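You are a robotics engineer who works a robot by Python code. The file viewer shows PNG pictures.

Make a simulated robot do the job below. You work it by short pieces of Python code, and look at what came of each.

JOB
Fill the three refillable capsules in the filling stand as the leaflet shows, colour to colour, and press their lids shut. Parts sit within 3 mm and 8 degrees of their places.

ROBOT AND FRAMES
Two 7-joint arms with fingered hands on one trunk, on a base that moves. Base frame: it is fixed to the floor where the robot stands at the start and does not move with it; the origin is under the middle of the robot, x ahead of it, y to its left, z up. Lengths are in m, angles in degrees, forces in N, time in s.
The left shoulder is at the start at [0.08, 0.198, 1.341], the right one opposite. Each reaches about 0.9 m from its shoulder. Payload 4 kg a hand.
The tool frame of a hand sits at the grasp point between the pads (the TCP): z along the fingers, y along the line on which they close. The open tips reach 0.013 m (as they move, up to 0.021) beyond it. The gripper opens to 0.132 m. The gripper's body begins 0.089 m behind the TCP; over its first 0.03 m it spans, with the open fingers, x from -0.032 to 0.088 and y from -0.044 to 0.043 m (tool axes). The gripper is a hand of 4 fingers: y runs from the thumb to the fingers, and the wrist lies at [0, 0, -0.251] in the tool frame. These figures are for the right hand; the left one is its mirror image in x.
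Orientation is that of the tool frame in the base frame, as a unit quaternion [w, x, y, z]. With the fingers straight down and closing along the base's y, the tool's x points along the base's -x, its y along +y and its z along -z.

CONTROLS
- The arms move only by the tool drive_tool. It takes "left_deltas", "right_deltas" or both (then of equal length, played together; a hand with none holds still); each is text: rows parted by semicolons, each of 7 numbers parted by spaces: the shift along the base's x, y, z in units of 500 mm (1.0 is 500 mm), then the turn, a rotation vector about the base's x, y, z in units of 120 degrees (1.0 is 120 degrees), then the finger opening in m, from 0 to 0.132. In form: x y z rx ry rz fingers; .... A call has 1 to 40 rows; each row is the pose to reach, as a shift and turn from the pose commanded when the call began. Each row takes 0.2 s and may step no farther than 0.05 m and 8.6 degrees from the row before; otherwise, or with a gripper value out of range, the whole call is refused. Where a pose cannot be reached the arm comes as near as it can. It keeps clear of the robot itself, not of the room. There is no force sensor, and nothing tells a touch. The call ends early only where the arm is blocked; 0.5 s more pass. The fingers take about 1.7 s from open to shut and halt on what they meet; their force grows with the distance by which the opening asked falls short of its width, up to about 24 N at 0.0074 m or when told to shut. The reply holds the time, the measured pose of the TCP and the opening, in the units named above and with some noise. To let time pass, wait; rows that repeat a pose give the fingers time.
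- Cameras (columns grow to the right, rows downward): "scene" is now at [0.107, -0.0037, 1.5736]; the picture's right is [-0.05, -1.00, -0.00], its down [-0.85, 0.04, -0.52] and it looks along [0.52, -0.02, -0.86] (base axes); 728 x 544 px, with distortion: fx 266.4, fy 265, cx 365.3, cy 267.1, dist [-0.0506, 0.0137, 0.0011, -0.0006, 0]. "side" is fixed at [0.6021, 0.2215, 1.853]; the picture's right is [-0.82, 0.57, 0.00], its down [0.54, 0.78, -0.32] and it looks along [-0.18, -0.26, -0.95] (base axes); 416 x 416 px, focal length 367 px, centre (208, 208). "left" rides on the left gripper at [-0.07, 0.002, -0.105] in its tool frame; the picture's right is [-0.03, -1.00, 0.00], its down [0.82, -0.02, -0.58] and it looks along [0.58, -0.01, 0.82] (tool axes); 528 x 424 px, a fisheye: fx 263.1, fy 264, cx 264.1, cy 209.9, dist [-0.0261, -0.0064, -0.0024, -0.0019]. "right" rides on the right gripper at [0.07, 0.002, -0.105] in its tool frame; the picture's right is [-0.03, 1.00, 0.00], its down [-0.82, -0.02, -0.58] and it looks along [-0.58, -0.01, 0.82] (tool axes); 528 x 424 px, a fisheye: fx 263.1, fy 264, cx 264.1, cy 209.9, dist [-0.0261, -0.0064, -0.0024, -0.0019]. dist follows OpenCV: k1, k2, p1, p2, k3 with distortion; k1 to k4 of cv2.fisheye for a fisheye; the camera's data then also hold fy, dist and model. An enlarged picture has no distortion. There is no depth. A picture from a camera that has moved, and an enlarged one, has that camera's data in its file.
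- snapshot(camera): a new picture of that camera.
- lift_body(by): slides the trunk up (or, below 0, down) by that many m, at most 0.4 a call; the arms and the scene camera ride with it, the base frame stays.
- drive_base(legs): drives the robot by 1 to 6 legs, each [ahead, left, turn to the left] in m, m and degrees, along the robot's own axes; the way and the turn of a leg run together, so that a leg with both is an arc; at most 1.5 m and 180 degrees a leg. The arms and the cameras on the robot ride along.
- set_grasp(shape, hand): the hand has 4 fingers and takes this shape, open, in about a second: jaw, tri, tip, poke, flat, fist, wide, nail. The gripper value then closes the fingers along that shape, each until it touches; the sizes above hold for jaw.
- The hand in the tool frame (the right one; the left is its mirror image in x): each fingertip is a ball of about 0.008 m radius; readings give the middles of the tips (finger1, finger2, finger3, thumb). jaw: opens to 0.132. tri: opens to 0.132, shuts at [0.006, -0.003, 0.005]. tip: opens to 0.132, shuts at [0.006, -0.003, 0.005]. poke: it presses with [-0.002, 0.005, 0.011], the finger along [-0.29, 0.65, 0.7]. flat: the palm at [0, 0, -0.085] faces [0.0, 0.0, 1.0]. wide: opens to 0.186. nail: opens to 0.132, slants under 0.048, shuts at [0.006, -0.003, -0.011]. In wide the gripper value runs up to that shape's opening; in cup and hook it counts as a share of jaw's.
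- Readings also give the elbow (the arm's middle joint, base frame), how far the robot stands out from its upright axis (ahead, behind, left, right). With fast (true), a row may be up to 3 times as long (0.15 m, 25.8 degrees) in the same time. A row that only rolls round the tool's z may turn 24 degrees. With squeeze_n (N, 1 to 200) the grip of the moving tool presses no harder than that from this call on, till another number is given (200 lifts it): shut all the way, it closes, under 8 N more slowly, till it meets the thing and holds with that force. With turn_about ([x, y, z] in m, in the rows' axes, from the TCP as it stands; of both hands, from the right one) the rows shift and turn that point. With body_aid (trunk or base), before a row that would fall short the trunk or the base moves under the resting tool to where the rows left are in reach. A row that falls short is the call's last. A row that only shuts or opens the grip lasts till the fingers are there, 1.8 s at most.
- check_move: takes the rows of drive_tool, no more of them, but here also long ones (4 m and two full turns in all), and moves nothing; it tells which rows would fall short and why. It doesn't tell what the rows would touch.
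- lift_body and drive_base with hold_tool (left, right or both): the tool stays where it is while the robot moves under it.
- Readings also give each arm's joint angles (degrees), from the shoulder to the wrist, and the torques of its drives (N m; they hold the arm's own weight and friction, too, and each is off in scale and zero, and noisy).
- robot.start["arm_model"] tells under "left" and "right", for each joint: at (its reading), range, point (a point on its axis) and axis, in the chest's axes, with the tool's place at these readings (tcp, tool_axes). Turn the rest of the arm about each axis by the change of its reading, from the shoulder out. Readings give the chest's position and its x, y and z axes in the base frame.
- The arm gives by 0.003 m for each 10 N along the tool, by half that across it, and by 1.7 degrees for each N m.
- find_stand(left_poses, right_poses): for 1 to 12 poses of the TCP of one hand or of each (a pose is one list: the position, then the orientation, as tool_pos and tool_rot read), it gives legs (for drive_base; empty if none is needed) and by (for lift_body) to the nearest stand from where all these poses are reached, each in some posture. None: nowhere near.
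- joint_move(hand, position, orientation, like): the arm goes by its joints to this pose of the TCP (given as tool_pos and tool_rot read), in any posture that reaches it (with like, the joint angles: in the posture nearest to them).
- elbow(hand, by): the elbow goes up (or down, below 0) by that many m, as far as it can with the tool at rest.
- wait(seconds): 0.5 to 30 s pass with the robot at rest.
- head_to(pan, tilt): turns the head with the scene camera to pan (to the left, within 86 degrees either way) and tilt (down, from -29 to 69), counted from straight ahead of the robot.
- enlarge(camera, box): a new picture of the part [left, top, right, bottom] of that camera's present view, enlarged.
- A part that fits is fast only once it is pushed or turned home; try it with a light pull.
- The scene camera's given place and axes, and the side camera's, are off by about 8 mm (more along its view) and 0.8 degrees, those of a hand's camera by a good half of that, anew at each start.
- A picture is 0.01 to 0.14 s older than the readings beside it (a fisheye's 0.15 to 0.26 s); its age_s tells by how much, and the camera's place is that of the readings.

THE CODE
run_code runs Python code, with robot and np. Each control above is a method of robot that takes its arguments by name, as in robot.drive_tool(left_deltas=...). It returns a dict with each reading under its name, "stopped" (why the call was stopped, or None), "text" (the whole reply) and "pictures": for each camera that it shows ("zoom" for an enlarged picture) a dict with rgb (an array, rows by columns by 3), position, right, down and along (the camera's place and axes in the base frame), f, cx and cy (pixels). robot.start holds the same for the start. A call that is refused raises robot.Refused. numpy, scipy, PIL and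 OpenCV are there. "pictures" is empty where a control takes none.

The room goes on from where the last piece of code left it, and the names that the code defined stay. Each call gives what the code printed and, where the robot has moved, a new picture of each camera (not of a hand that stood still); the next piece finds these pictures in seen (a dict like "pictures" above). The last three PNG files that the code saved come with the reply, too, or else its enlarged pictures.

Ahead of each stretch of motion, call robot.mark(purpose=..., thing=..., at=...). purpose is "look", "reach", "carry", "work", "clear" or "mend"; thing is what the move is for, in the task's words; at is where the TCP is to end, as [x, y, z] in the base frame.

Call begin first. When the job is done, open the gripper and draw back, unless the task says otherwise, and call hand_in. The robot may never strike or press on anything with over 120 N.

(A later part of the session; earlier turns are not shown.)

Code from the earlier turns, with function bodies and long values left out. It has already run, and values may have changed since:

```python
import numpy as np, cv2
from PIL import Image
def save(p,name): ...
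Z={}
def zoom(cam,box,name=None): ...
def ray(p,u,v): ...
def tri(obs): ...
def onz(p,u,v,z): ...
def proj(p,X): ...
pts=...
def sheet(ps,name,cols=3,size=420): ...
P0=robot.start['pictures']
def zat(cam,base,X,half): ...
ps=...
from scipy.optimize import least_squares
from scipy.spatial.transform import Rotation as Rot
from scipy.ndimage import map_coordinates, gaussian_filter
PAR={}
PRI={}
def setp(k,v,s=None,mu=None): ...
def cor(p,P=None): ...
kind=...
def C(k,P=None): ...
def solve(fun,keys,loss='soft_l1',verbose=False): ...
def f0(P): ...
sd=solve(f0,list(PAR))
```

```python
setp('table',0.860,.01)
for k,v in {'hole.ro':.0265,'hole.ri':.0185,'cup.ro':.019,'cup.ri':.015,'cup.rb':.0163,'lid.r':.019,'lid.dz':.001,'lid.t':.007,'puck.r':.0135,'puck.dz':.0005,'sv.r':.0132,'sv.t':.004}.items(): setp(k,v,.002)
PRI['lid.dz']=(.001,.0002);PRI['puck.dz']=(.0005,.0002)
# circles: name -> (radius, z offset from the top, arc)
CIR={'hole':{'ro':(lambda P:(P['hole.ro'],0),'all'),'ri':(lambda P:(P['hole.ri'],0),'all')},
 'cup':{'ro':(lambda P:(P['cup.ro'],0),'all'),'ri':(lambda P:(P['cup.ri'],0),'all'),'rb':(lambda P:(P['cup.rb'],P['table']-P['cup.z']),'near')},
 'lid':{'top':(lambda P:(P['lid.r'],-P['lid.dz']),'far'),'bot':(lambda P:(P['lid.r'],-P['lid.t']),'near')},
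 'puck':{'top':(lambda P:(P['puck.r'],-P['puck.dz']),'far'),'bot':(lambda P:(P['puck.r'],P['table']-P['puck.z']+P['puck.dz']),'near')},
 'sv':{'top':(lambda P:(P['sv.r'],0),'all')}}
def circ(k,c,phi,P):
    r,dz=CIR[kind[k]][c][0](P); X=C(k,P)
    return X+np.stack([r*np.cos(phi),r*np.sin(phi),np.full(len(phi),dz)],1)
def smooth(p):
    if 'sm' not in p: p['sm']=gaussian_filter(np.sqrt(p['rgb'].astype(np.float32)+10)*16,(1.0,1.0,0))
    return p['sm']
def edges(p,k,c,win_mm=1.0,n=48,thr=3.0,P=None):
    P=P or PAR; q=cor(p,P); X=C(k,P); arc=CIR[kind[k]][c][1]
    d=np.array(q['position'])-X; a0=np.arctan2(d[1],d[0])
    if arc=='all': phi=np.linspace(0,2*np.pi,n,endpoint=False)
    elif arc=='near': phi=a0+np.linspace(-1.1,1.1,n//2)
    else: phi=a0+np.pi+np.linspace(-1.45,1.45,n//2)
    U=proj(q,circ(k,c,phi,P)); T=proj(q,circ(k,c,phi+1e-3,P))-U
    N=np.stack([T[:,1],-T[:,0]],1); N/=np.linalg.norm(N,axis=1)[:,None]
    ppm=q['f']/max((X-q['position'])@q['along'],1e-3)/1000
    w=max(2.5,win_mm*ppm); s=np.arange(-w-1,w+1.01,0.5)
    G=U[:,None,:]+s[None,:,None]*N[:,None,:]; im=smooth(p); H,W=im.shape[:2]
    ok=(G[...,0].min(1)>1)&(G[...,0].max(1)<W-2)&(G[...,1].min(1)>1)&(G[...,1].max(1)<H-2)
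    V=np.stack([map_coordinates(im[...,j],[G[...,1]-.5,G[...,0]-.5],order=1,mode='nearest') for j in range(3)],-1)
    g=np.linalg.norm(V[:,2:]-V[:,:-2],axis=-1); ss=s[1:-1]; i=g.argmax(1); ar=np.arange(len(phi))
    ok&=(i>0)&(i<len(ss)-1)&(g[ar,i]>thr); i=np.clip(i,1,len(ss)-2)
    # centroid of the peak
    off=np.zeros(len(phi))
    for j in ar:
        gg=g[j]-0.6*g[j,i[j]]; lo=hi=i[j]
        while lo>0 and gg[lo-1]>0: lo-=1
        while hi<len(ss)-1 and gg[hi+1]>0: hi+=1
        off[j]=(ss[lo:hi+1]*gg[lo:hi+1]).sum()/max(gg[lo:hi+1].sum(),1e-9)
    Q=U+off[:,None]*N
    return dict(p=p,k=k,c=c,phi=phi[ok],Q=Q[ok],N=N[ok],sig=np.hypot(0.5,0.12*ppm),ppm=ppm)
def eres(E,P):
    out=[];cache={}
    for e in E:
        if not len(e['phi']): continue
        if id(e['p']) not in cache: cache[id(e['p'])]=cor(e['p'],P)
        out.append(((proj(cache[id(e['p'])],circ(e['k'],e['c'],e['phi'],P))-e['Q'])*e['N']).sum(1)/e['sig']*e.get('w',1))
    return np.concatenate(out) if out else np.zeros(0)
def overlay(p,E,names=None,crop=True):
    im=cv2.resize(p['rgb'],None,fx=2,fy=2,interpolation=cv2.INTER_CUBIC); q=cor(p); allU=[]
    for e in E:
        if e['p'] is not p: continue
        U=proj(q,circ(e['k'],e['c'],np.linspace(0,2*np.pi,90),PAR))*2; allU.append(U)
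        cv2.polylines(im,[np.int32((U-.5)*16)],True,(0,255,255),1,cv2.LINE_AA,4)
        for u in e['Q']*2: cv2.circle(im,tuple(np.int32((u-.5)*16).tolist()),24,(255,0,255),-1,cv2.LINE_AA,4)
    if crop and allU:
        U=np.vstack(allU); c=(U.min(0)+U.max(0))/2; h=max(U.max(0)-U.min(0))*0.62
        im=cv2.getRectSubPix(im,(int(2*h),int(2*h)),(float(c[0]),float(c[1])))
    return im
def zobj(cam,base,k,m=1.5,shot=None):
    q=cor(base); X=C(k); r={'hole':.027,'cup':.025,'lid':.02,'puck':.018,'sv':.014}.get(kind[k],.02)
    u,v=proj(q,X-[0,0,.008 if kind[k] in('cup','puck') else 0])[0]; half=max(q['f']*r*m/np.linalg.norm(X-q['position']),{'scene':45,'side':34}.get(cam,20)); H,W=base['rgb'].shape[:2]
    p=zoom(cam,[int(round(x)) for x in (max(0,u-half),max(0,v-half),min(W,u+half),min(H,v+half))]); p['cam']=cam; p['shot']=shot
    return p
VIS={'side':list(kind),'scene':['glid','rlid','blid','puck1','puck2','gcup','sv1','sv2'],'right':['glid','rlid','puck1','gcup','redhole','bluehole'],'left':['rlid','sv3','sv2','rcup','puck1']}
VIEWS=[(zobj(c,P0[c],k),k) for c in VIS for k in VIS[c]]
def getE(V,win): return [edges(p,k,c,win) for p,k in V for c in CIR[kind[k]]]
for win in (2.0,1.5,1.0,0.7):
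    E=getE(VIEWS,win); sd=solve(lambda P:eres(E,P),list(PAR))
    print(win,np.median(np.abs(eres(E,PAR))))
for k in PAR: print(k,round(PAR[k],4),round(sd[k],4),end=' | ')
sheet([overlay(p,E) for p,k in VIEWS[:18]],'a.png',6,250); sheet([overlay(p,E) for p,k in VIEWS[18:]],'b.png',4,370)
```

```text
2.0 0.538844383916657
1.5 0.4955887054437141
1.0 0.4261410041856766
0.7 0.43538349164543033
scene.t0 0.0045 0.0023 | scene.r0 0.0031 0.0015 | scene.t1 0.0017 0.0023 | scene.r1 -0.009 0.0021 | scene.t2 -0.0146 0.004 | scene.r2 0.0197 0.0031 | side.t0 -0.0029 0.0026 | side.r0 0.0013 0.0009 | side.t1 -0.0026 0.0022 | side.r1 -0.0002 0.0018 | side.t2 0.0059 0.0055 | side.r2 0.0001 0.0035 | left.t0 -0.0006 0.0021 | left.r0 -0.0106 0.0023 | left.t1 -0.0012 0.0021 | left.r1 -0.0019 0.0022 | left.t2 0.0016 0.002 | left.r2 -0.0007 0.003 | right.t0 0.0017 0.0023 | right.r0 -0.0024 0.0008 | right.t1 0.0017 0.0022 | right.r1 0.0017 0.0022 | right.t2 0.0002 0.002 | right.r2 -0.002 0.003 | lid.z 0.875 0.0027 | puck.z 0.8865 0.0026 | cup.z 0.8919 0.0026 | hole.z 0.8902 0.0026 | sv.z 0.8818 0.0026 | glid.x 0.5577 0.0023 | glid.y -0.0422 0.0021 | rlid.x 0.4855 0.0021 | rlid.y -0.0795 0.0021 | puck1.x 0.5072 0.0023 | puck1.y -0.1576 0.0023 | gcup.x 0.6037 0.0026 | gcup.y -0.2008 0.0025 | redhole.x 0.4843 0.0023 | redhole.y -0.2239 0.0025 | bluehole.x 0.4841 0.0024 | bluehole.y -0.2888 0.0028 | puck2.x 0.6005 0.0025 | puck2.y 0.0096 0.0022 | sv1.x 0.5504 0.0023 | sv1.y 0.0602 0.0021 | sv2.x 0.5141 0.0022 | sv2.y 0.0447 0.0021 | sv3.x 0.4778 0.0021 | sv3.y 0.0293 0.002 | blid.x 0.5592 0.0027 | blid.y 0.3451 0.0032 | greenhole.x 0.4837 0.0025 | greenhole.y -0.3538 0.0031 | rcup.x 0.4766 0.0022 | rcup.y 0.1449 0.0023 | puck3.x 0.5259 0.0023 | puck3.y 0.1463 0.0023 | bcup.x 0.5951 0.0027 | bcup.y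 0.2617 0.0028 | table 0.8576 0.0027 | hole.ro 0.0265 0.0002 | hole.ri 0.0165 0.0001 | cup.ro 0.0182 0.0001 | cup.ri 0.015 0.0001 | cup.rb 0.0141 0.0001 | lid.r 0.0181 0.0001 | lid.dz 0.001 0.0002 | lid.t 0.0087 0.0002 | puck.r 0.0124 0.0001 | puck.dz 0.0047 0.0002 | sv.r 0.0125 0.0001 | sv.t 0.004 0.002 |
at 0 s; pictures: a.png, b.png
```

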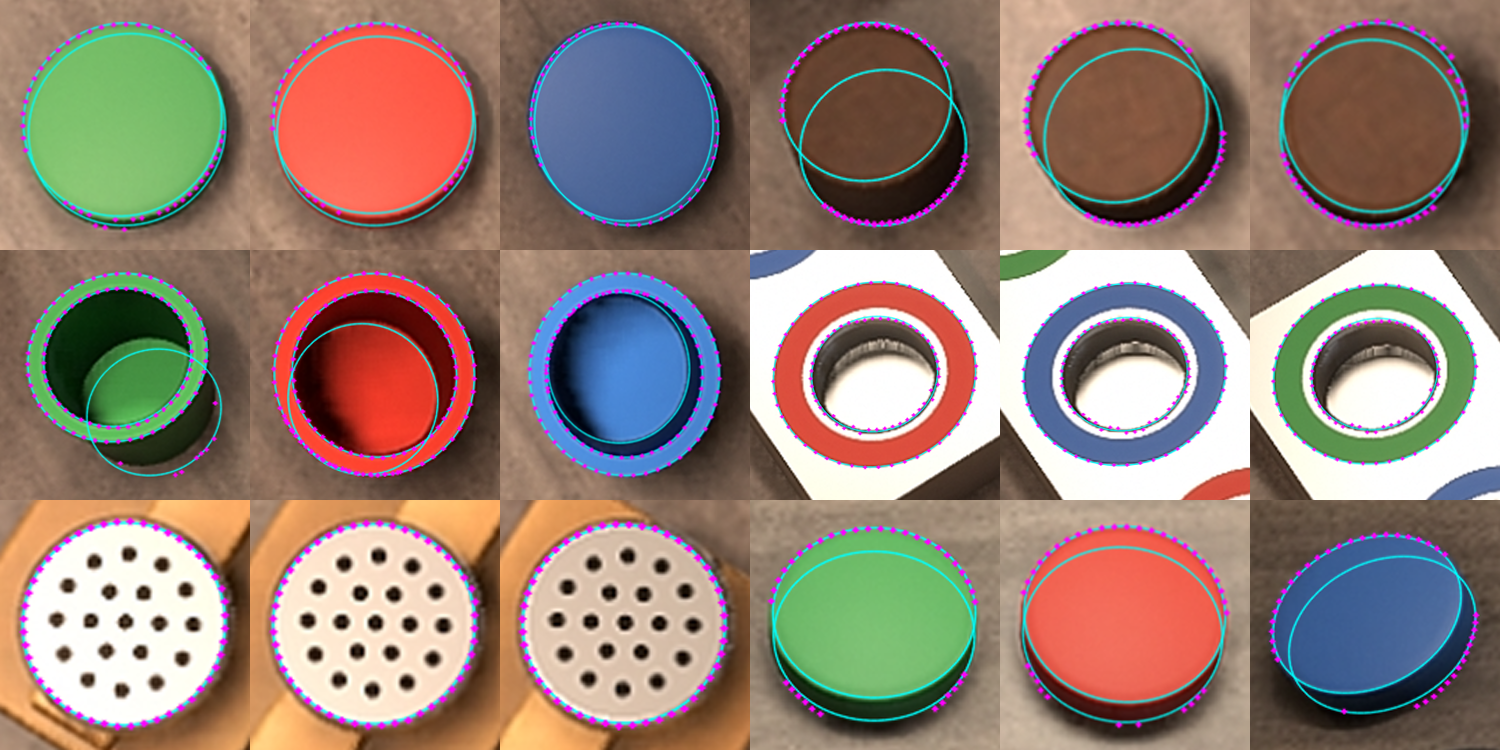

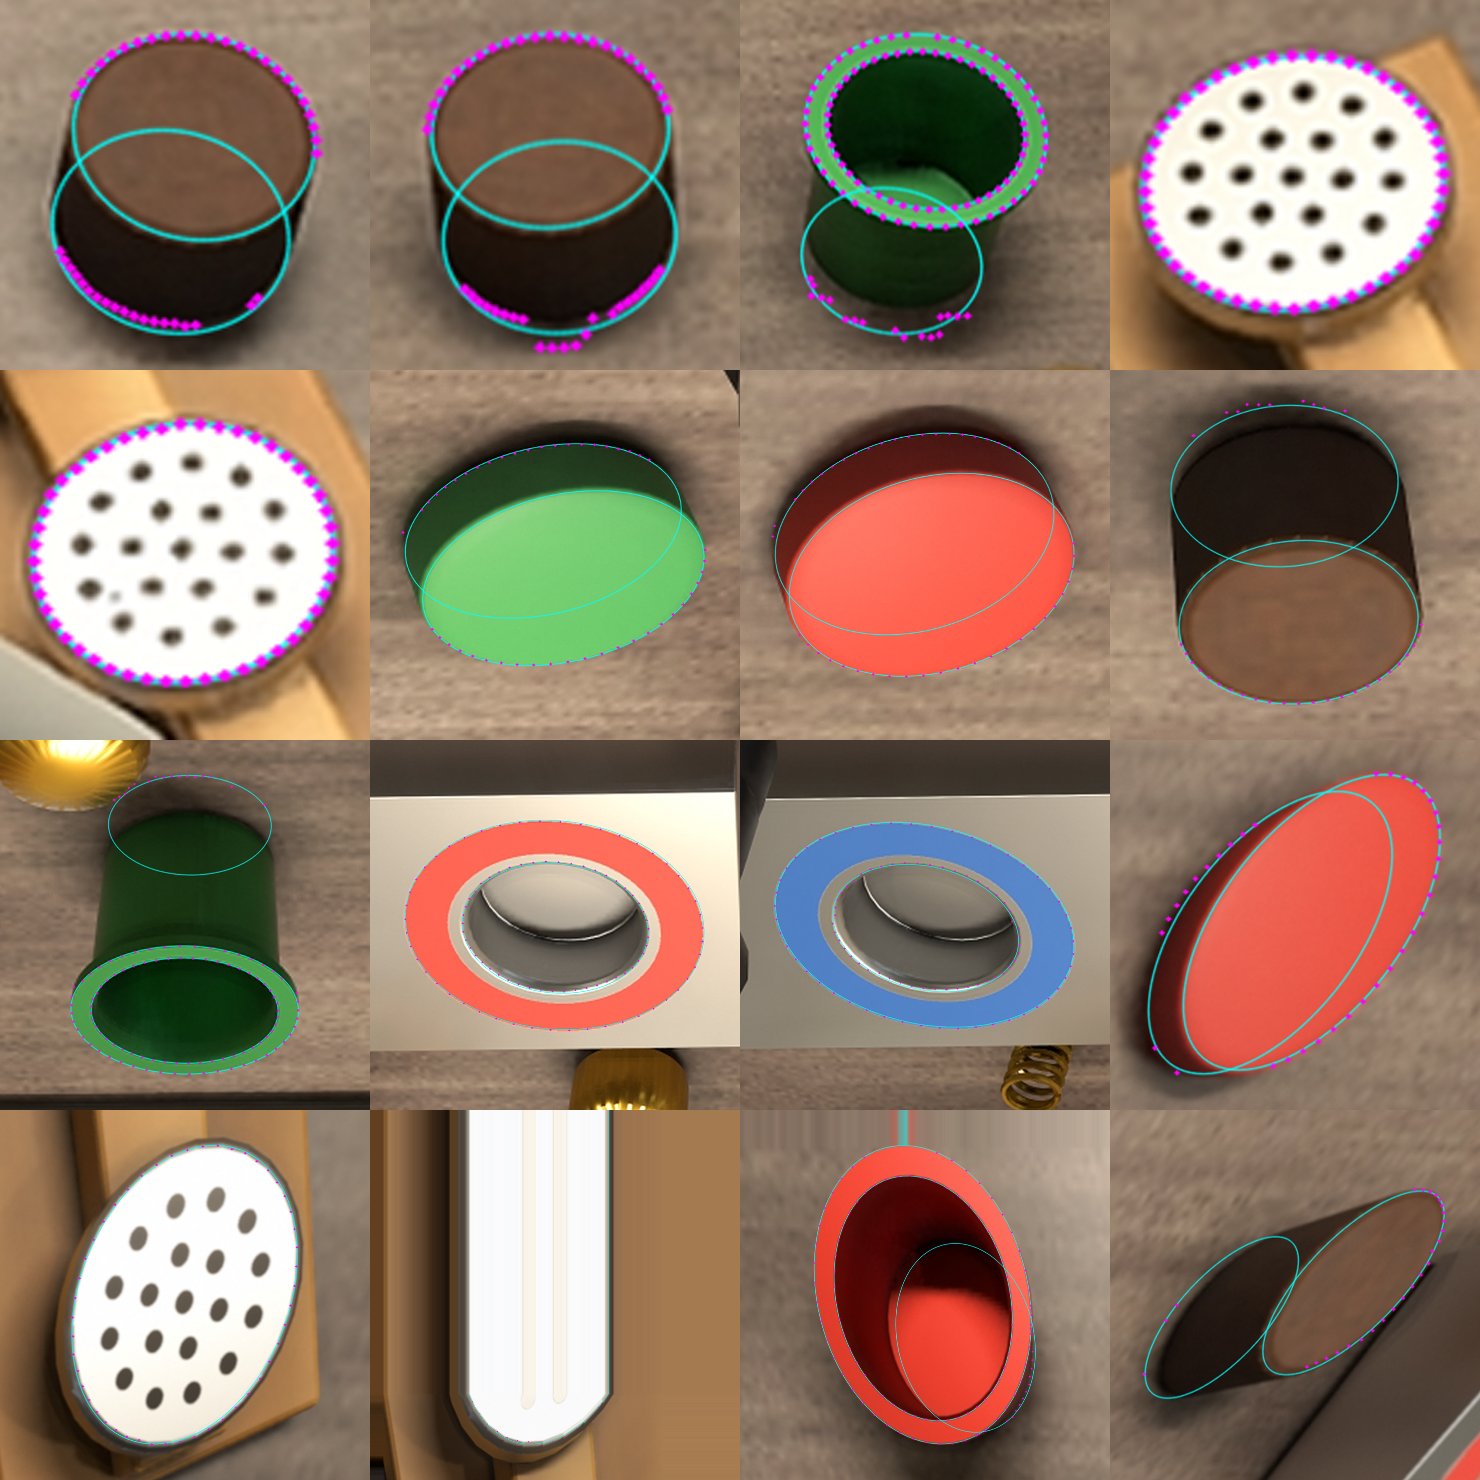

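```python
PAR['table']=0.8632; PAR['hole.ri']=.0187; PAR['cup.rb']=.0146; PAR['puck.z']=.8822; PAR['puck.dz']=.0005; PRI['puck.dz']=(.0005,.00002); PAR['puck.r']=.0126; PRI['table']=(.863,.01)
VIEWS=[(p,k) for p,k in VIEWS if not(p['cam']=='left' and k=='sv2')]
def getE(V,win): return [edges(p,k,c,win) for p,k in V for c in CIR[kind[k]] if not(kind[k]=='cup' and c=='rb' and p['cam'] in('side','left'))]
for win in (1.0,0.7,0.6):
    E=getE(VIEWS,win); sd=solve(lambda P:eres(E,P),list(PAR))
    print(win,np.median(np.abs(eres(E,PAR))))
print({k:round(PAR[k],4) for k in PAR if k.split('.')[0] in('table','hole','cup','lid','puck','sv')})
for k in kind: print(k,C(k))
sheet([overlay(p,E) for p,k in VIEWS[18:]],'b.png',4,300)
m1=zoom('side',[75,150,145,220],'m1'); m1['cam']='side'
m2=zoom('scene',[400,195,490,262],'m2'); m2['cam']='scene'
```

```text
1.0 0.259276485035984
0.7 0.2510665478730345
0.6 0.2531456890713729
{'lid.z': 0.8738, 'puck.z': 0.8809, 'cup.z': 0.8909, 'hole.z': 0.8893, 'sv.z': 0.8809, 'table': 0.8632, 'hole.ro': 0.0266, 'hole.ri': 0.0191, 'cup.ro': 0.0183, 'cup.ri': 0.015, 'cup.rb': 0.0142, 'lid.r': 0.0182, 'lid.dz': 0.001, 'lid.t': 0.0086, 'puck.r': 0.0127, 'puck.dz': 0.0005, 'sv.r': 0.0125, 'sv.t': 0.004}
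glid [ 0.5593 -0.0423  0.8738]
rlid [ 0.487  -0.0796  0.8738]
blid [0.5605 0.3464 0.8738]
puck1 [ 0.5088 -0.1578  0.8809]
puck2 [0.6022 0.0099 0.8809]
puck3 [0.5272 0.1469 0.8809]
gcup [ 0.6057 -0.2014  0.8909]
rcup [0.4777 0.1454 0.8909]
bcup [0.5965 0.2628 0.8909]
redhole [ 0.4858 -0.2245  0.8893]
bluehole [ 0.4856 -0.2898  0.8893]
greenhole [ 0.4853 -0.355   0.8893]
sv1 [0.5518 0.0605 0.8809]
sv2 [0.5155 0.045  0.8809]
sv3 [0.4791 0.0294 0.8809]
at 0 s; pictures: b.png, m1.png, m2.png
```

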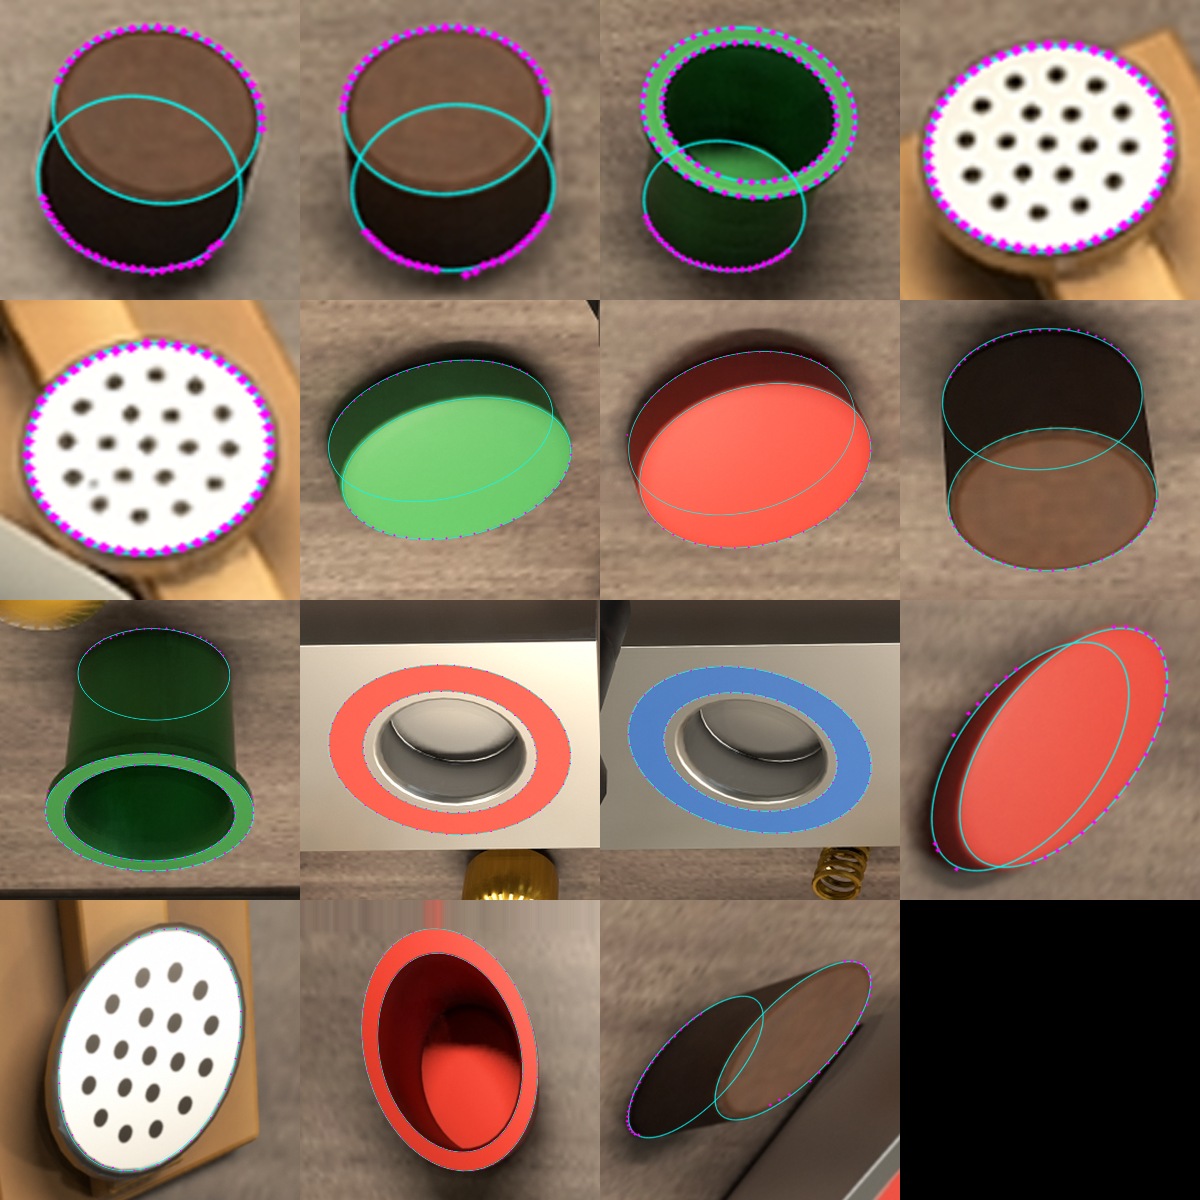

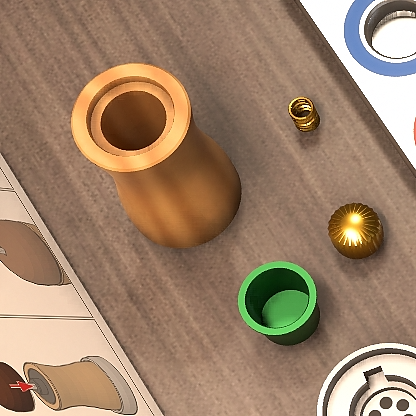

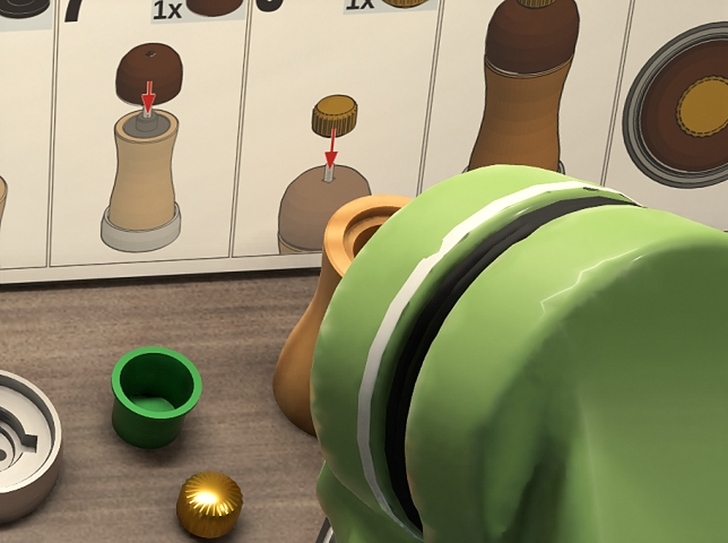

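```python
cS=cor(P0['side']);cH=cor(P0['scene']);cR=cor(P0['right']);cL=cor(P0['left']); cz={k:cor(p) for k,p in Z.items()}
print('mill top',tri([(cz['m1'],132,117),(cR,196,357)]))
print('mill base',onz(cz['m1'],180,190,.866))
print('shaft top',tri([(cz['s3'],50,227),(cz['h1'],38,14)]),'base',tri([(cz['s3'],76,268),(cz['h1'],68,188)]))
print('nut',tri([(cz['m1'],355,226),(cz['h1'],589,220)]))
print('grinder',tri([(cz['s2'],129,201),(cz['h1'],420,177)]))
print('spring',onz(cz['m1'],303,108,.88),'white ring',onz(cz['s3'],196,378,.872),'knob',onz(cz['s4'],204,118,.89),'disc',onz(cz['s4'],303,244,.867))
print('capsule leaflet: top right',tri([(cH,369.5,145),(cS,53,268)]),'bottom right',onz(cz['h1'],278,128,.864),'bottom left',onz(cz['h2'],198,118,.864))
print('mill leaflet: top left',tri([(cH,378.5,135.5),(cS,27,266)]),'bottom left',onz(cz['h1'],322,70,.864))
print('table corners',onz(cS,120,96,.863),onz(cS,304,350,.863),onz(cH,232,304,.863),onz(cH,530,286,.863))
print('counter corner',tri([(cS,159,62),(cH,564,332)]),'mug',tri([(cS,72,58),(cH,575,239)]),'kettle top',tri([(cH,603,163),(cS,-10,45)]))
print('wall',onz(cz['h2'],50,540,.863),onz(cz['h2'],165,20,.863))
print('holder corners',[onz(cz['s3'],u,v,.867) for u,v in((213,36),(271,72),(164,238),(105,201))])
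def quat(yaw):  # fingers down; yaw 0 = start orientation
    q=(Rot.from_euler('z',yaw,degrees=True)*Rot.from_quat([0,1,0,0])).as_quat(); return [q[3],q[0],q[1],q[2]]
for yaw in (0,90,180,-90):
    print(yaw,robot.find_stand(left_poses=[[.4856,-.29,.95]+quat(yaw),[.4856,-.29,.89]+quat(yaw),[.56,.346,.87]+quat(yaw)])['text'])
```

```text
mill top (array([ 0.6153, -0.2844,  0.9548]), [0.8, 0.8])
mill base [ 0.6163 -0.2876  0.866 ]
shaft top (array([0.6059, 0.0691, 1.0149]), [0.6, 0.6]) base (array([0.6065, 0.0702, 0.8666]), [0.0, 0.0])
nut (array([ 0.5565, -0.2169,  0.879 ]), [0.1, 0.1])
grinder (array([ 0.5917, -0.1293,  0.8797]), [1.4, 1.4])
spring [ 0.5454 -0.2839  0.88  ] white ring [0.5858 0.1551 0.872 ] knob [0.5193 0.2436 0.89  ] disc [0.5122 0.3231 0.867 ]
capsule leaflet: top right (array([ 0.7887, -0.0523,  1.1259]), [0.9, 0.9]) bottom right [ 0.6425 -0.0523  0.864 ] bottom left [0.6409 0.3665 0.864 ]
mill leaflet: top left (array([ 0.8275, -0.0823,  1.1303]), [1.9, 1.9]) bottom left [ 0.6838 -0.0817  0.864 ]
table corners [ 0.4323 -0.5185  0.863 ] [0.4322 0.3935 0.863 ] [0.4363 0.3852 0.863 ] [ 0.4363 -0.5209  0.863 ]
counter corner (array([ 0.2758, -0.5274,  0.9065]), [2.2, 2.2]) mug (array([ 0.504 , -0.6014,  1.0046]), [2.0, 2.0]) kettle top (array([ 0.6635, -0.663 ,  1.1208]), [17.5, 17.5])
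wall [0.4673 0.3875 0.863 ] [0.6898 0.3879 0.863 ]
holder corners [array([0.4725, 0.0061, 0.867 ]), array([0.4575, 0.0417, 0.867 ]), array([0.5584, 0.084 , 0.867 ]), array([0.5737, 0.0489, 0.867 ])]
0 legs: [[0.075, -0.075, 0.0], [0.0, 0.0, -15.0]]
by: 0.0
90 legs: [[0.075, -0.075, 0.0], [0.0, 0.0, -15.0]]
by: 0.0
180 legs: [[0.075, -0.075, 0.0], [0.0, 0.0, -15.0]]
by: 0.0
-90 legs: [[0.075, -0.075, 0.0], [0.0, 0.0, -15.0]]
by: 0.0
at 0 s; pictures: scene, side
```

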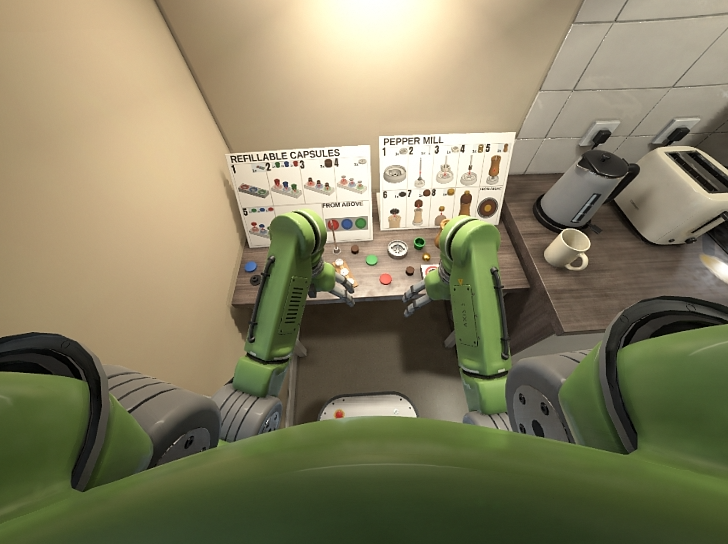

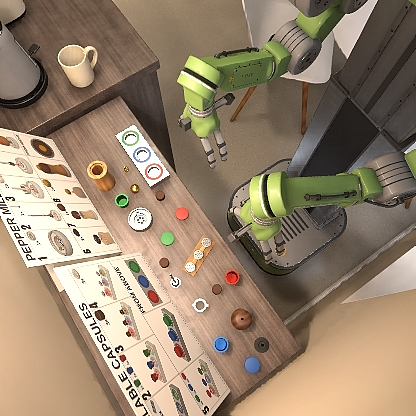

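```python
print('skirting',onz(cS,300,308,0),onz(cS,400,236,0),onz(cS,305,315,0.08),onz(cS,410,242,0.08))
print('stand corners',[onz(cz['s1'],u,v,.8893) for u,v in((58,86),(158,27),(360,303),(251,369))])
W=[('rcup',.478,.145,.88,180),('rcup up',.478,.145,.96,180),('bcup',.5965,.263,.88,180),('gcup',.606,-.201,.88,90),('gcup up',.606,-.201,.96,90),('gh',.485,-.355,.89,160),('gh up',.485,-.355,.96,160),('sv3',.479,.029,.95,203),('puck2',.602,.01,.89,180),('blid',.56,.346,.875,270),('blid up',.56,.346,.96,270),('rlid',.487,-.08,.96,180)]
def rel(B,x,y,z,yaw):
    a=np.radians(B[2]); d=np.array([x-B[0],y-B[1]])
    return [float(d[0]*np.cos(a)+d[1]*np.sin(a)),float(-d[0]*np.sin(a)+d[1]*np.cos(a)),z]+quat(yaw-B[2])
for B in [(.075,-.075,-15),(.06,-.08,-12),(.05,-.1,-10),(.08,-.1,0),(.08,-.13,0),(.05,-.15,0),(.04,-.12,-10),(.03,-.1,-15)]:
    print(B,robot.find_stand(left_poses=[rel(B,*w[1:]) for w in W])['text'].replace('\n',' '))
```

```text
skirting [0.1767 0.3887 0.    ] [-0.4788  0.4038  0.    ] [0.196  0.4188 0.08  ] [-0.4511  0.446   0.08  ]
stand corners [array([ 0.5175, -0.388 ,  0.8893]), array([ 0.4551, -0.3884,  0.8893]), array([ 0.4534, -0.1905,  0.8893]), array([ 0.5187, -0.1914,  0.8893])]
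(0.075, -0.075, -15) legs: [[0.0, -0.075, 0.0]] by: 0.0
(0.06, -0.08, -12) legs: [[0.0, -0.075, 0.0]] by: 0.0
(0.05, -0.1, -10) legs: [] by: 0.0
(0.08, -0.1, 0) legs: [[0.0, -0.15, 0.0]] by: 0.0
(0.08, -0.13, 0) legs: None by: None
(0.05, -0.15, 0) legs: [[0.0, 0.0, -15.0]] by: 0.0
(0.04, -0.12, -10) legs: [] by: 0.0
(0.03, -0.1, -15) legs: [] by: 0.0
at 0 s; pictures: scene, side
```

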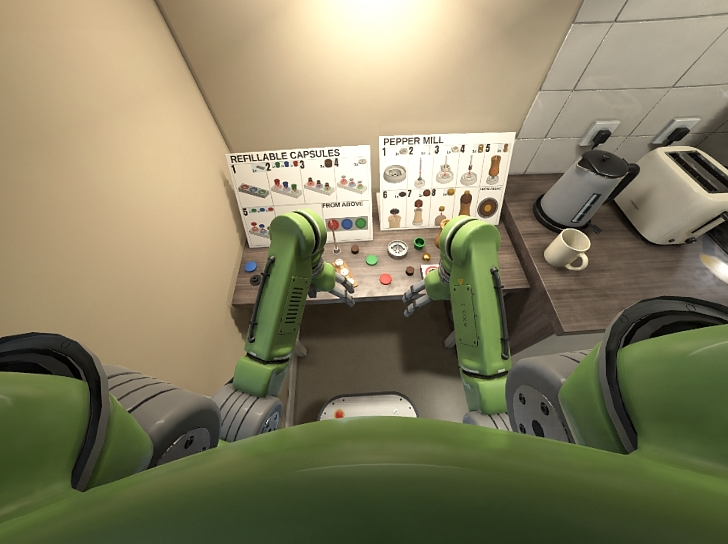

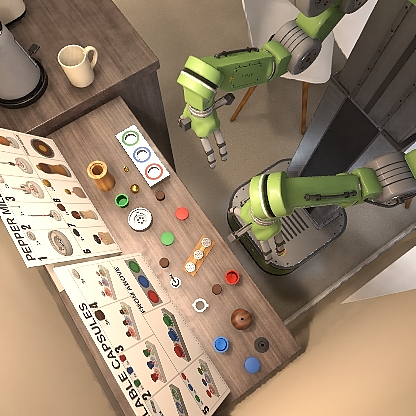

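```python
AM=robot.start['arm_model']
def fk(hand,q):
    m=AM[hand]; T=np.eye(4); pts_=[]
    for i in range(7):
        p=np.array(m['point'][i]); R=Rot.from_rotvec(np.array(m['axis'][i])*np.radians(q[i]-m['at'][i])).as_matrix()
        pts_.append(T[:3,:3]@p+T[:3,3]); M=np.eye(4); M[:3,:3]=R; M[:3,3]=p-R@p; T=T@M
    return T[:3,:3]@m['tcp']+T[:3,3],T[:3,:3]@np.array(m['tool_axes']).T,np.array(pts_)
def Rq(q): return Rot.from_quat([q[1],q[2],q[3],q[0]])
def ik(hand,pose,q0):
    X=np.array(pose[:3])-[0,0,1.34]; R=Rq(pose[3:]).as_matrix(); rg=np.array(AM[hand]['range']); lo=rg[:,0].copy();hi=rg[:,1].copy(); lo[6]=-400;hi[6]=400
    def f(q):
        p,r,_=fk(hand,q); u=(q-rg.mean(1))/(rg[:,1]-rg[:,0])*2; u[6]=0
        return np.r_[(p-X)*1000,Rot.from_matrix(r@R.T).as_rotvec()*300,0.05*u**4]
    s=least_squares(f,np.clip(q0,lo+.1,hi-.1),bounds=(lo,hi)); return s.x,np.abs(s.fun[:6]).max()
def Ryaw(yaw): return Rot.from_euler('z',yaw,degrees=True)*Rot.from_quat([0,1,0,0])
for B in [(.05,-.1,-10),(.04,-.11,-13),(.03,-.1,-15)]:
    print(B)
    for w in W:
        q,e=ik('left',rel(B,*w[1:]),np.array([-18,-30,70,60,100,140,w[4]-144.]))
        print('  ',w[0],np.round(q),round(e,1))
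def chk(B,seq,rseq=None):
    def rows(p0,seq):
        out=[]
        for w in seq:
            r=rel(B,*w); out.append(' '.join('%.4f'%v for v in list((np.array(r[:3])-p0)/.5)+[0,0,(w[3]-B[2])/120,0.05]))
        return ';'.join(out)
    kw=dict(left_deltas=rows(np.array(robot.start['left_tool_pos']),seq))
    if rseq: kw['right_deltas']=rows(np.array(robot.start['right_tool_pos']),[rseq]*len(seq))
    return robot.check_move(**kw)['text']
print(chk((.04,-.11,-13),[(.46,.1,.98,90),(.478,.145,.95,180),(.478,.145,.88,180),(.478,.145,.95,180),(.485,-.355,.95,160),(.485,-.355,.89,160),(.485,-.355,.95,160),(.606,-.201,.95,90),(.606,-.201,.88,90),(.5,0,.96,180),(.56,.346,.96,270),(.56,.346,.87,270)],(.38,-.47,.95,63)))
```

```text
(0.05, -0.1, -10)
   rcup [ 21. -35.  66.  76. 129. 136.  27.] 0.0
   rcup up [ 21. -41.  83.  73. 114. 155.  13.] 0.0
   bcup [ 33.   2.  53.  47. 135. 127.  22.] 0.0
   gcup [-22.  24.  27.  51. 135. 127. -12.] 0.0
   gcup up [-22.  18.  56.  32. 131. 133. -17.] 0.0
   gh [-43.  30.  21.  50. 135. 127.  79.] 0.0
   gh up [-43.  24.  48.  33. 131. 132.  75.] 0.0
   sv3 [  1. -40.  81.  74. 116. 152.  59.] 0.0
   puck2 [  1.  -7.  63.  46. 134. 129.  53.] 0.0
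   blid [ 44.   5.  48.  48. 135. 127. 101.] 0.0
   blid up [ 44.   2.  71.  35. 129. 136.  95.] 0.0
   rlid [-16. -30.  82.  63. 117. 152.  53.] 0.0
(0.04, -0.11, -13)
   rcup [ 27. -35.  66.  75. 129. 136.  25.] 0.0
   rcup up [ 27. -39.  83.  72. 114. 155.  10.] 0.0
   bcup [ 37.   5.  50.  47. 135. 127.  21.] 0.0
   gcup [-18.  20.  32.  50. 135. 127. -14.] 0.0
   gcup up [-18.  15.  59.  32. 131. 133. -18.] 0.0
   gh [-39.  24.  30.  48. 135. 127.  77.] 0.0
   gh up [-39.  19.  54.  32. 131. 133.  73.] 0.0
   sv3 [  7. -41.  81.  74. 116. 152.  56.] 0.0
   puck2 [  6.  -7.  63.  47. 134. 129.  51.] 0.0
   blid [ 48.   9.  44.  49. 135. 127. 100.] 0.0
   blid up [ 48.   5.  69.  33. 129. 135.  94.] 0.0
   rlid [-11. -32.  82.  64. 116. 152.  50.] 0.0
(0.03, -0.1, -15)
   rcup [ 28. -34.  67.  74. 129. 136.  26.] 0.0
   rcup up [ 28. -39.  83.  71. 114. 154.  11.] 0.0
   bcup [ 39.   5.  50.  47. 135. 127.  21.] 0.0
   gcup [-16.  23.  28.  51. 135. 127. -14.] 0.0
   gcup up [-16.  17.  56.  32. 131. 133. -18.] 0.0
   gh [-37.  27.  25.  49. 135. 127.  78.] 0.0
   gh up [-37.  22.  51.  33. 131. 133.  74.] 0.0
   sv3 [  8. -40.  81.  73. 117. 152.  57.] 0.0
   puck2 [  7.  -6.  62.  46. 134. 128.  52.] 0.0
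   blid [ 49.   9.  44.  49. 135. 127. 101.] 0.0
   blid up [ 49.   5.  69.  33. 129. 135.  95.] 0.0
   rlid [-10. -30.  82.  63. 117. 152.  51.] 0.0
left hand would fall short: row 1, 2, 3, 4, 5 (row 1: the arm would meet the robot's body; short by 0.071 m and 36.0 degrees; another posture of the arm reaches the last pose; with body_aid the robot looks for a place from which the rows are in reach)
right hand would fall short: row 1, 2, 3, 4, 5, 6, 7, 8, 9, 10, 11, 12 (row 1: the arm would meet the robot's body; short by 0.059 m and 38.0 degrees; another posture of the arm reaches the last pose; with body_aid the robot looks for a place from which the rows are in reach)
left fingertips at the last pose, as now bent (base frame): [[0.478, 0.561, 0.865], [0.47, 0.596, 0.865], [0.326, 0.563, 0.865], [0.334, 0.528, 0.865]]
right fingertips at the last pose, as now bent (base frame): [[0.336, -0.274, 0.946], [0.344, -0.239, 0.946], [0.488, -0.275, 0.946], [0.479, -0.31, 0.946]]
at 0 s; pictures: scene, side
```

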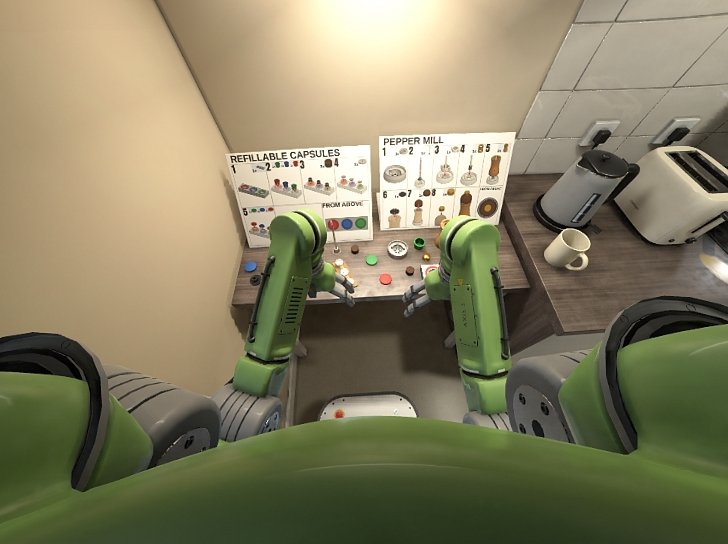

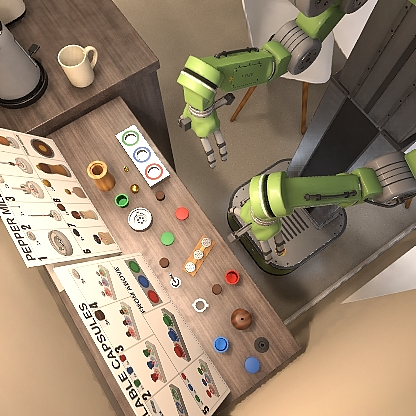

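```python
def chk1(hand,seq):
    p0=np.array(robot.start[hand+'_tool_pos'])
    rows=';'.join(' '.join('%.4f'%v for v in list((np.array(w[:3])-p0)/.5)+[0,0,w[3]/120,0.05]) for w in seq)
    return robot.check_move(**{hand+'_deltas':rows})
r=chk1('left',[(.55,.15,.96,180)]); print(r.keys(), r['text'])
for z in (.96,.89):
    print('z',z)
    for d in (.28,.31,.34,.37,.40,.43):
        line=''
        for az in (0,10,20,30,40,50):
            t=chk1('left',[(.55,.15,.96,180),(.08+.5*np.cos(np.radians(az)),.198+.5*np.sin(np.radians(az)),z,180),(.08+d*np.cos(np.radians(az)),.198+d*np.sin(np.radians(az)),z,180)])['text']
            line+=' X' if 'would fall short' in t else ' .'
        print(d,line)
```

```text
dict_keys(['stopped', 'text', 'every row is in reach', 'left fingertips at the last pose, as now bent (base frame)', 'pictures']) every row is in reach
left fingertips at the last pose, as now bent (base frame): [[0.53, 0.077, 0.955], [0.566, 0.077, 0.955], [0.566, 0.225, 0.955], [0.53, 0.225, 0.955]]
z 0.96
0.28  . X X X X X
0.31  . X . . . .
0.34  . . . . . .
0.37  . . . . . .
0.4  . . . . . .
0.43  . . . . . .
z 0.89
0.28  . . . . . .
0.31  . . . . . .
0.34  . . . . . .
0.37  . . . . . .
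0.4  . . . . . .
0.43  . . . . . .
at 0 s; pictures: scene, side
```

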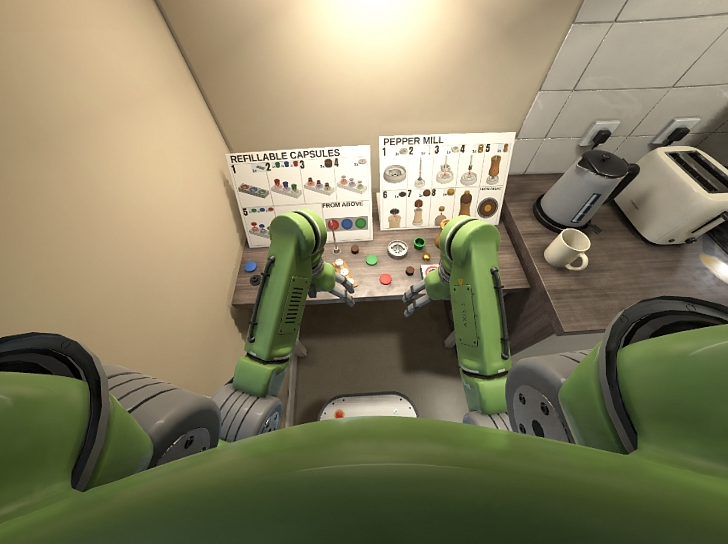

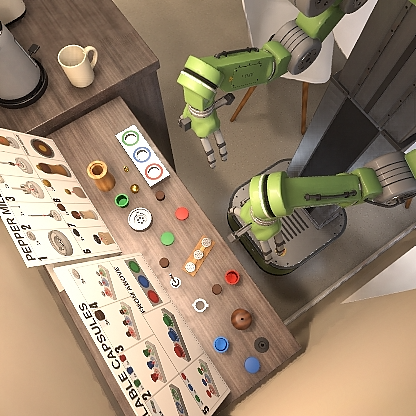

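```python
def chk(B,seq,rseq):
    def rows(p0,seq):
        out=[]
        for w in seq:
            r=rel(B,*w); out.append(' '.join('%.4f'%v for v in list((np.array(r[:3])-p0)/.5)+[0,0,(w[3]-B[2])/120,0.05]))
        return ';'.join(out)
    rseq=rseq+[rseq[-1]]*(len(seq)-len(rseq))
    return robot.check_move(left_deltas=rows(np.array(robot.start['left_tool_pos']),seq),right_deltas=rows(np.array(robot.start['right_tool_pos']),rseq))['text'].split('left fingertips')[0]
for B in [(.04,-.11,-13),(.03,-.12,-12),(.02,-.12,-15)]:
  for park in [(.39,-.48,.96,63),(.41,-.49,.96,70)]:
    rs=[(.40,-.42,.97,20),park]
    print(B,park,chk(B,[(.52,-.15,.98,40),(.606,-.201,.95,90),(.606,-.201,.88,90),(.606,-.201,.94,90),(.485,-.355,.94,160),(.485,-.355,.89,160),(.485,-.355,.94,160),(.478,.145,.94,180),(.478,.145,.88,180),(.478,.145,.94,180),(.485,-.224,.94,180),(.5,.1,.95,180),(.5965,.263,.94,180),(.5,.1,.95,180),(.479,.029,.94,203),(.479,.029,.88,203),(.56,.346,.94,270),(.56,.346,.87,270)],rs))
```

```text
(0.04, -0.11, -13) (0.39, -0.48, 0.96, 63) every row is in reach

(0.04, -0.11, -13) (0.41, -0.49, 0.96, 70) every row is in reach

(0.03, -0.12, -12) (0.39, -0.48, 0.96, 63) every row is in reach

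(0.03, -0.12, -12) (0.41, -0.49, 0.96, 70) every row is in reach

(0.02, -0.12, -15) (0.39, -0.48, 0.96, 63) every row is in reach

(0.02, -0.12, -15) (0.41, -0.49, 0.96, 70) every row is in reach
at 0 s; pictures: scene, side
```

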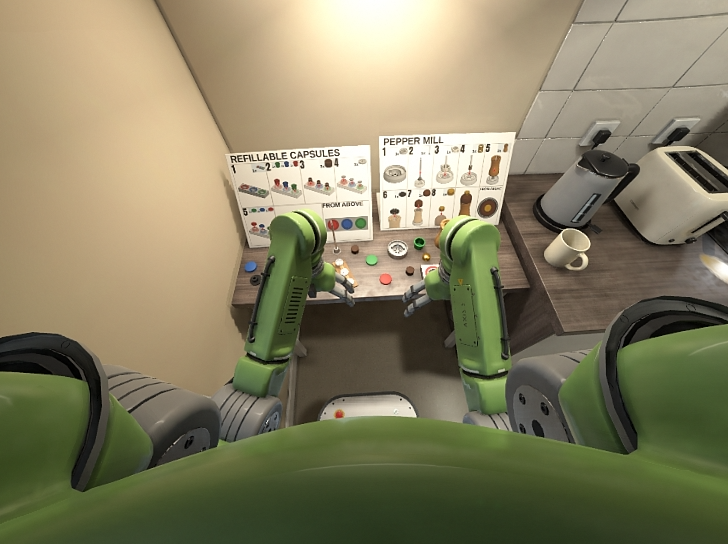

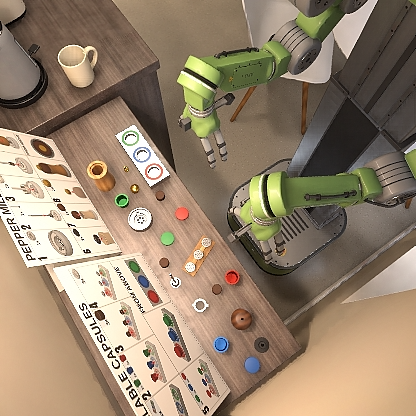

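```python
p=zoom('side',[190,0,416,290]); p['cam']='side'; q=cor(p); im=p['rgb'].copy(); im=cv2.resize(im,None,fx=2,fy=2)
for x in np.arange(-.6,.61,.1):
    for y in np.arange(-.8,.41,.1):
        u=proj(q,[x,y,0])[0]*2; cv2.circle(im,(int(u[0]),int(u[1])),3 if abs(x)>.01 and abs(y)>.01 else 6,(255,255,0),-1)
        if round(x*10)%2==0 and round(y*10)%2==0: cv2.putText(im,'%.1f,%.1f'%(x,y),(int(u[0])+4,int(u[1])),0,.45,(0,255,255),1)
save({'rgb':im},'a.png')
print(onz(cS,233,120,0),onz(cS,303,131,0),onz(cS,290,82,.45),onz(cS,328,84,.45),onz(cS,250,60,.45))
```

```text
[-0.1716 -0.6479  0.    ] [-0.4583 -0.3615 -0.    ] [-0.3124 -0.4503  0.45  ] [-0.4473 -0.3436  0.45  ] [-0.2359 -0.6515  0.45  ]
at 0 s; pictures: a.png
```

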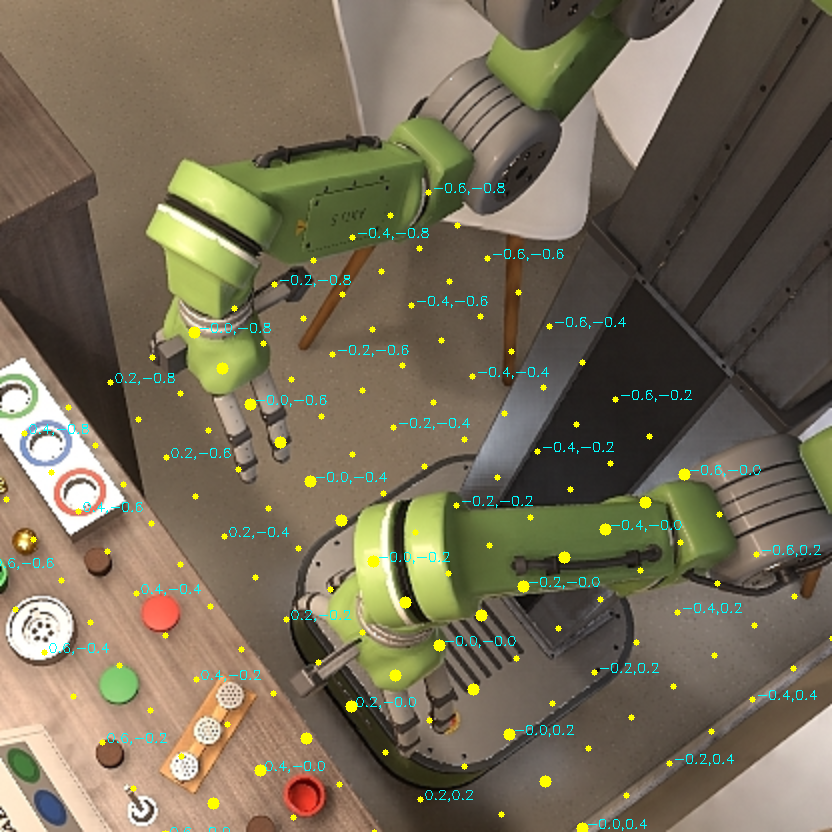

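```python
robot.mark(purpose='reach',thing='green capsule',at=[0.43,-0.10,0.988])
r=robot.drive_base(legs=[[0.052,-0.102,-13]]); print(r['text']); LAST=r
```

```text
time: 1.9
left_tool_pos: [0.4291, -0.0984, 0.9858]
left_tool_rot: [0.0, 0.114, 0.993, 0.001]
left_width: 0.1319
left_shape: jaw
left_fingertips: [[-0.0183, 0.0738, 0.0054], [0.0182, 0.074, 0.0047], [0.0181, -0.074, 0.0055], [-0.0176, -0.0744, 0.0053]]
left_joint angles: [-18.8, -45.4, 90.4, 72.6, 107.3, 162.3, -143.9]
left_joint torques: [-1.57, 6.9, 12.61, 8.13, 0.04, -0.19, 0.02]
left_elbow: [0.185, 0.055, 1.1293]
right_tool_pos: [0.332, -0.3663, 0.9858]
right_tool_rot: [-0.001, 0.114, 0.993, 0.002]
right_width: 0.1321
right_shape: jaw
right_fingertips: [[0.0189, 0.074, 0.0044], [-0.0177, 0.0738, 0.0049], [-0.0183, -0.074, 0.0047], [0.0173, -0.0746, 0.0055]]
right_joint angles: [-2.8, -59.7, 91.0, 85.9, 108.5, 161.0, 21.3]
right_joint torques: [-0.06, 1.94, 10.71, 6.94, 0.04, 0.05, 0.06]
right_elbow: [0.0474, -0.3104, 1.132]
trunk travel left (down, up): [-0.75, 0.09]
robot x, y, heading: [0.042, -0.1072, -13.1]
stands out: [0.471, 0.275, 0.304, 0.275]
chest position: [0.0416, -0.1094, 1.3405]
chest axes: [[0.974, -0.2264, -0.0012], [0.2264, 0.974, 0.0017], [0.0008, -0.0019, 1.0]]
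head pan, tilt: [-2.7, 58.8]
at 2 s; pictures: scene, right, left, side
```

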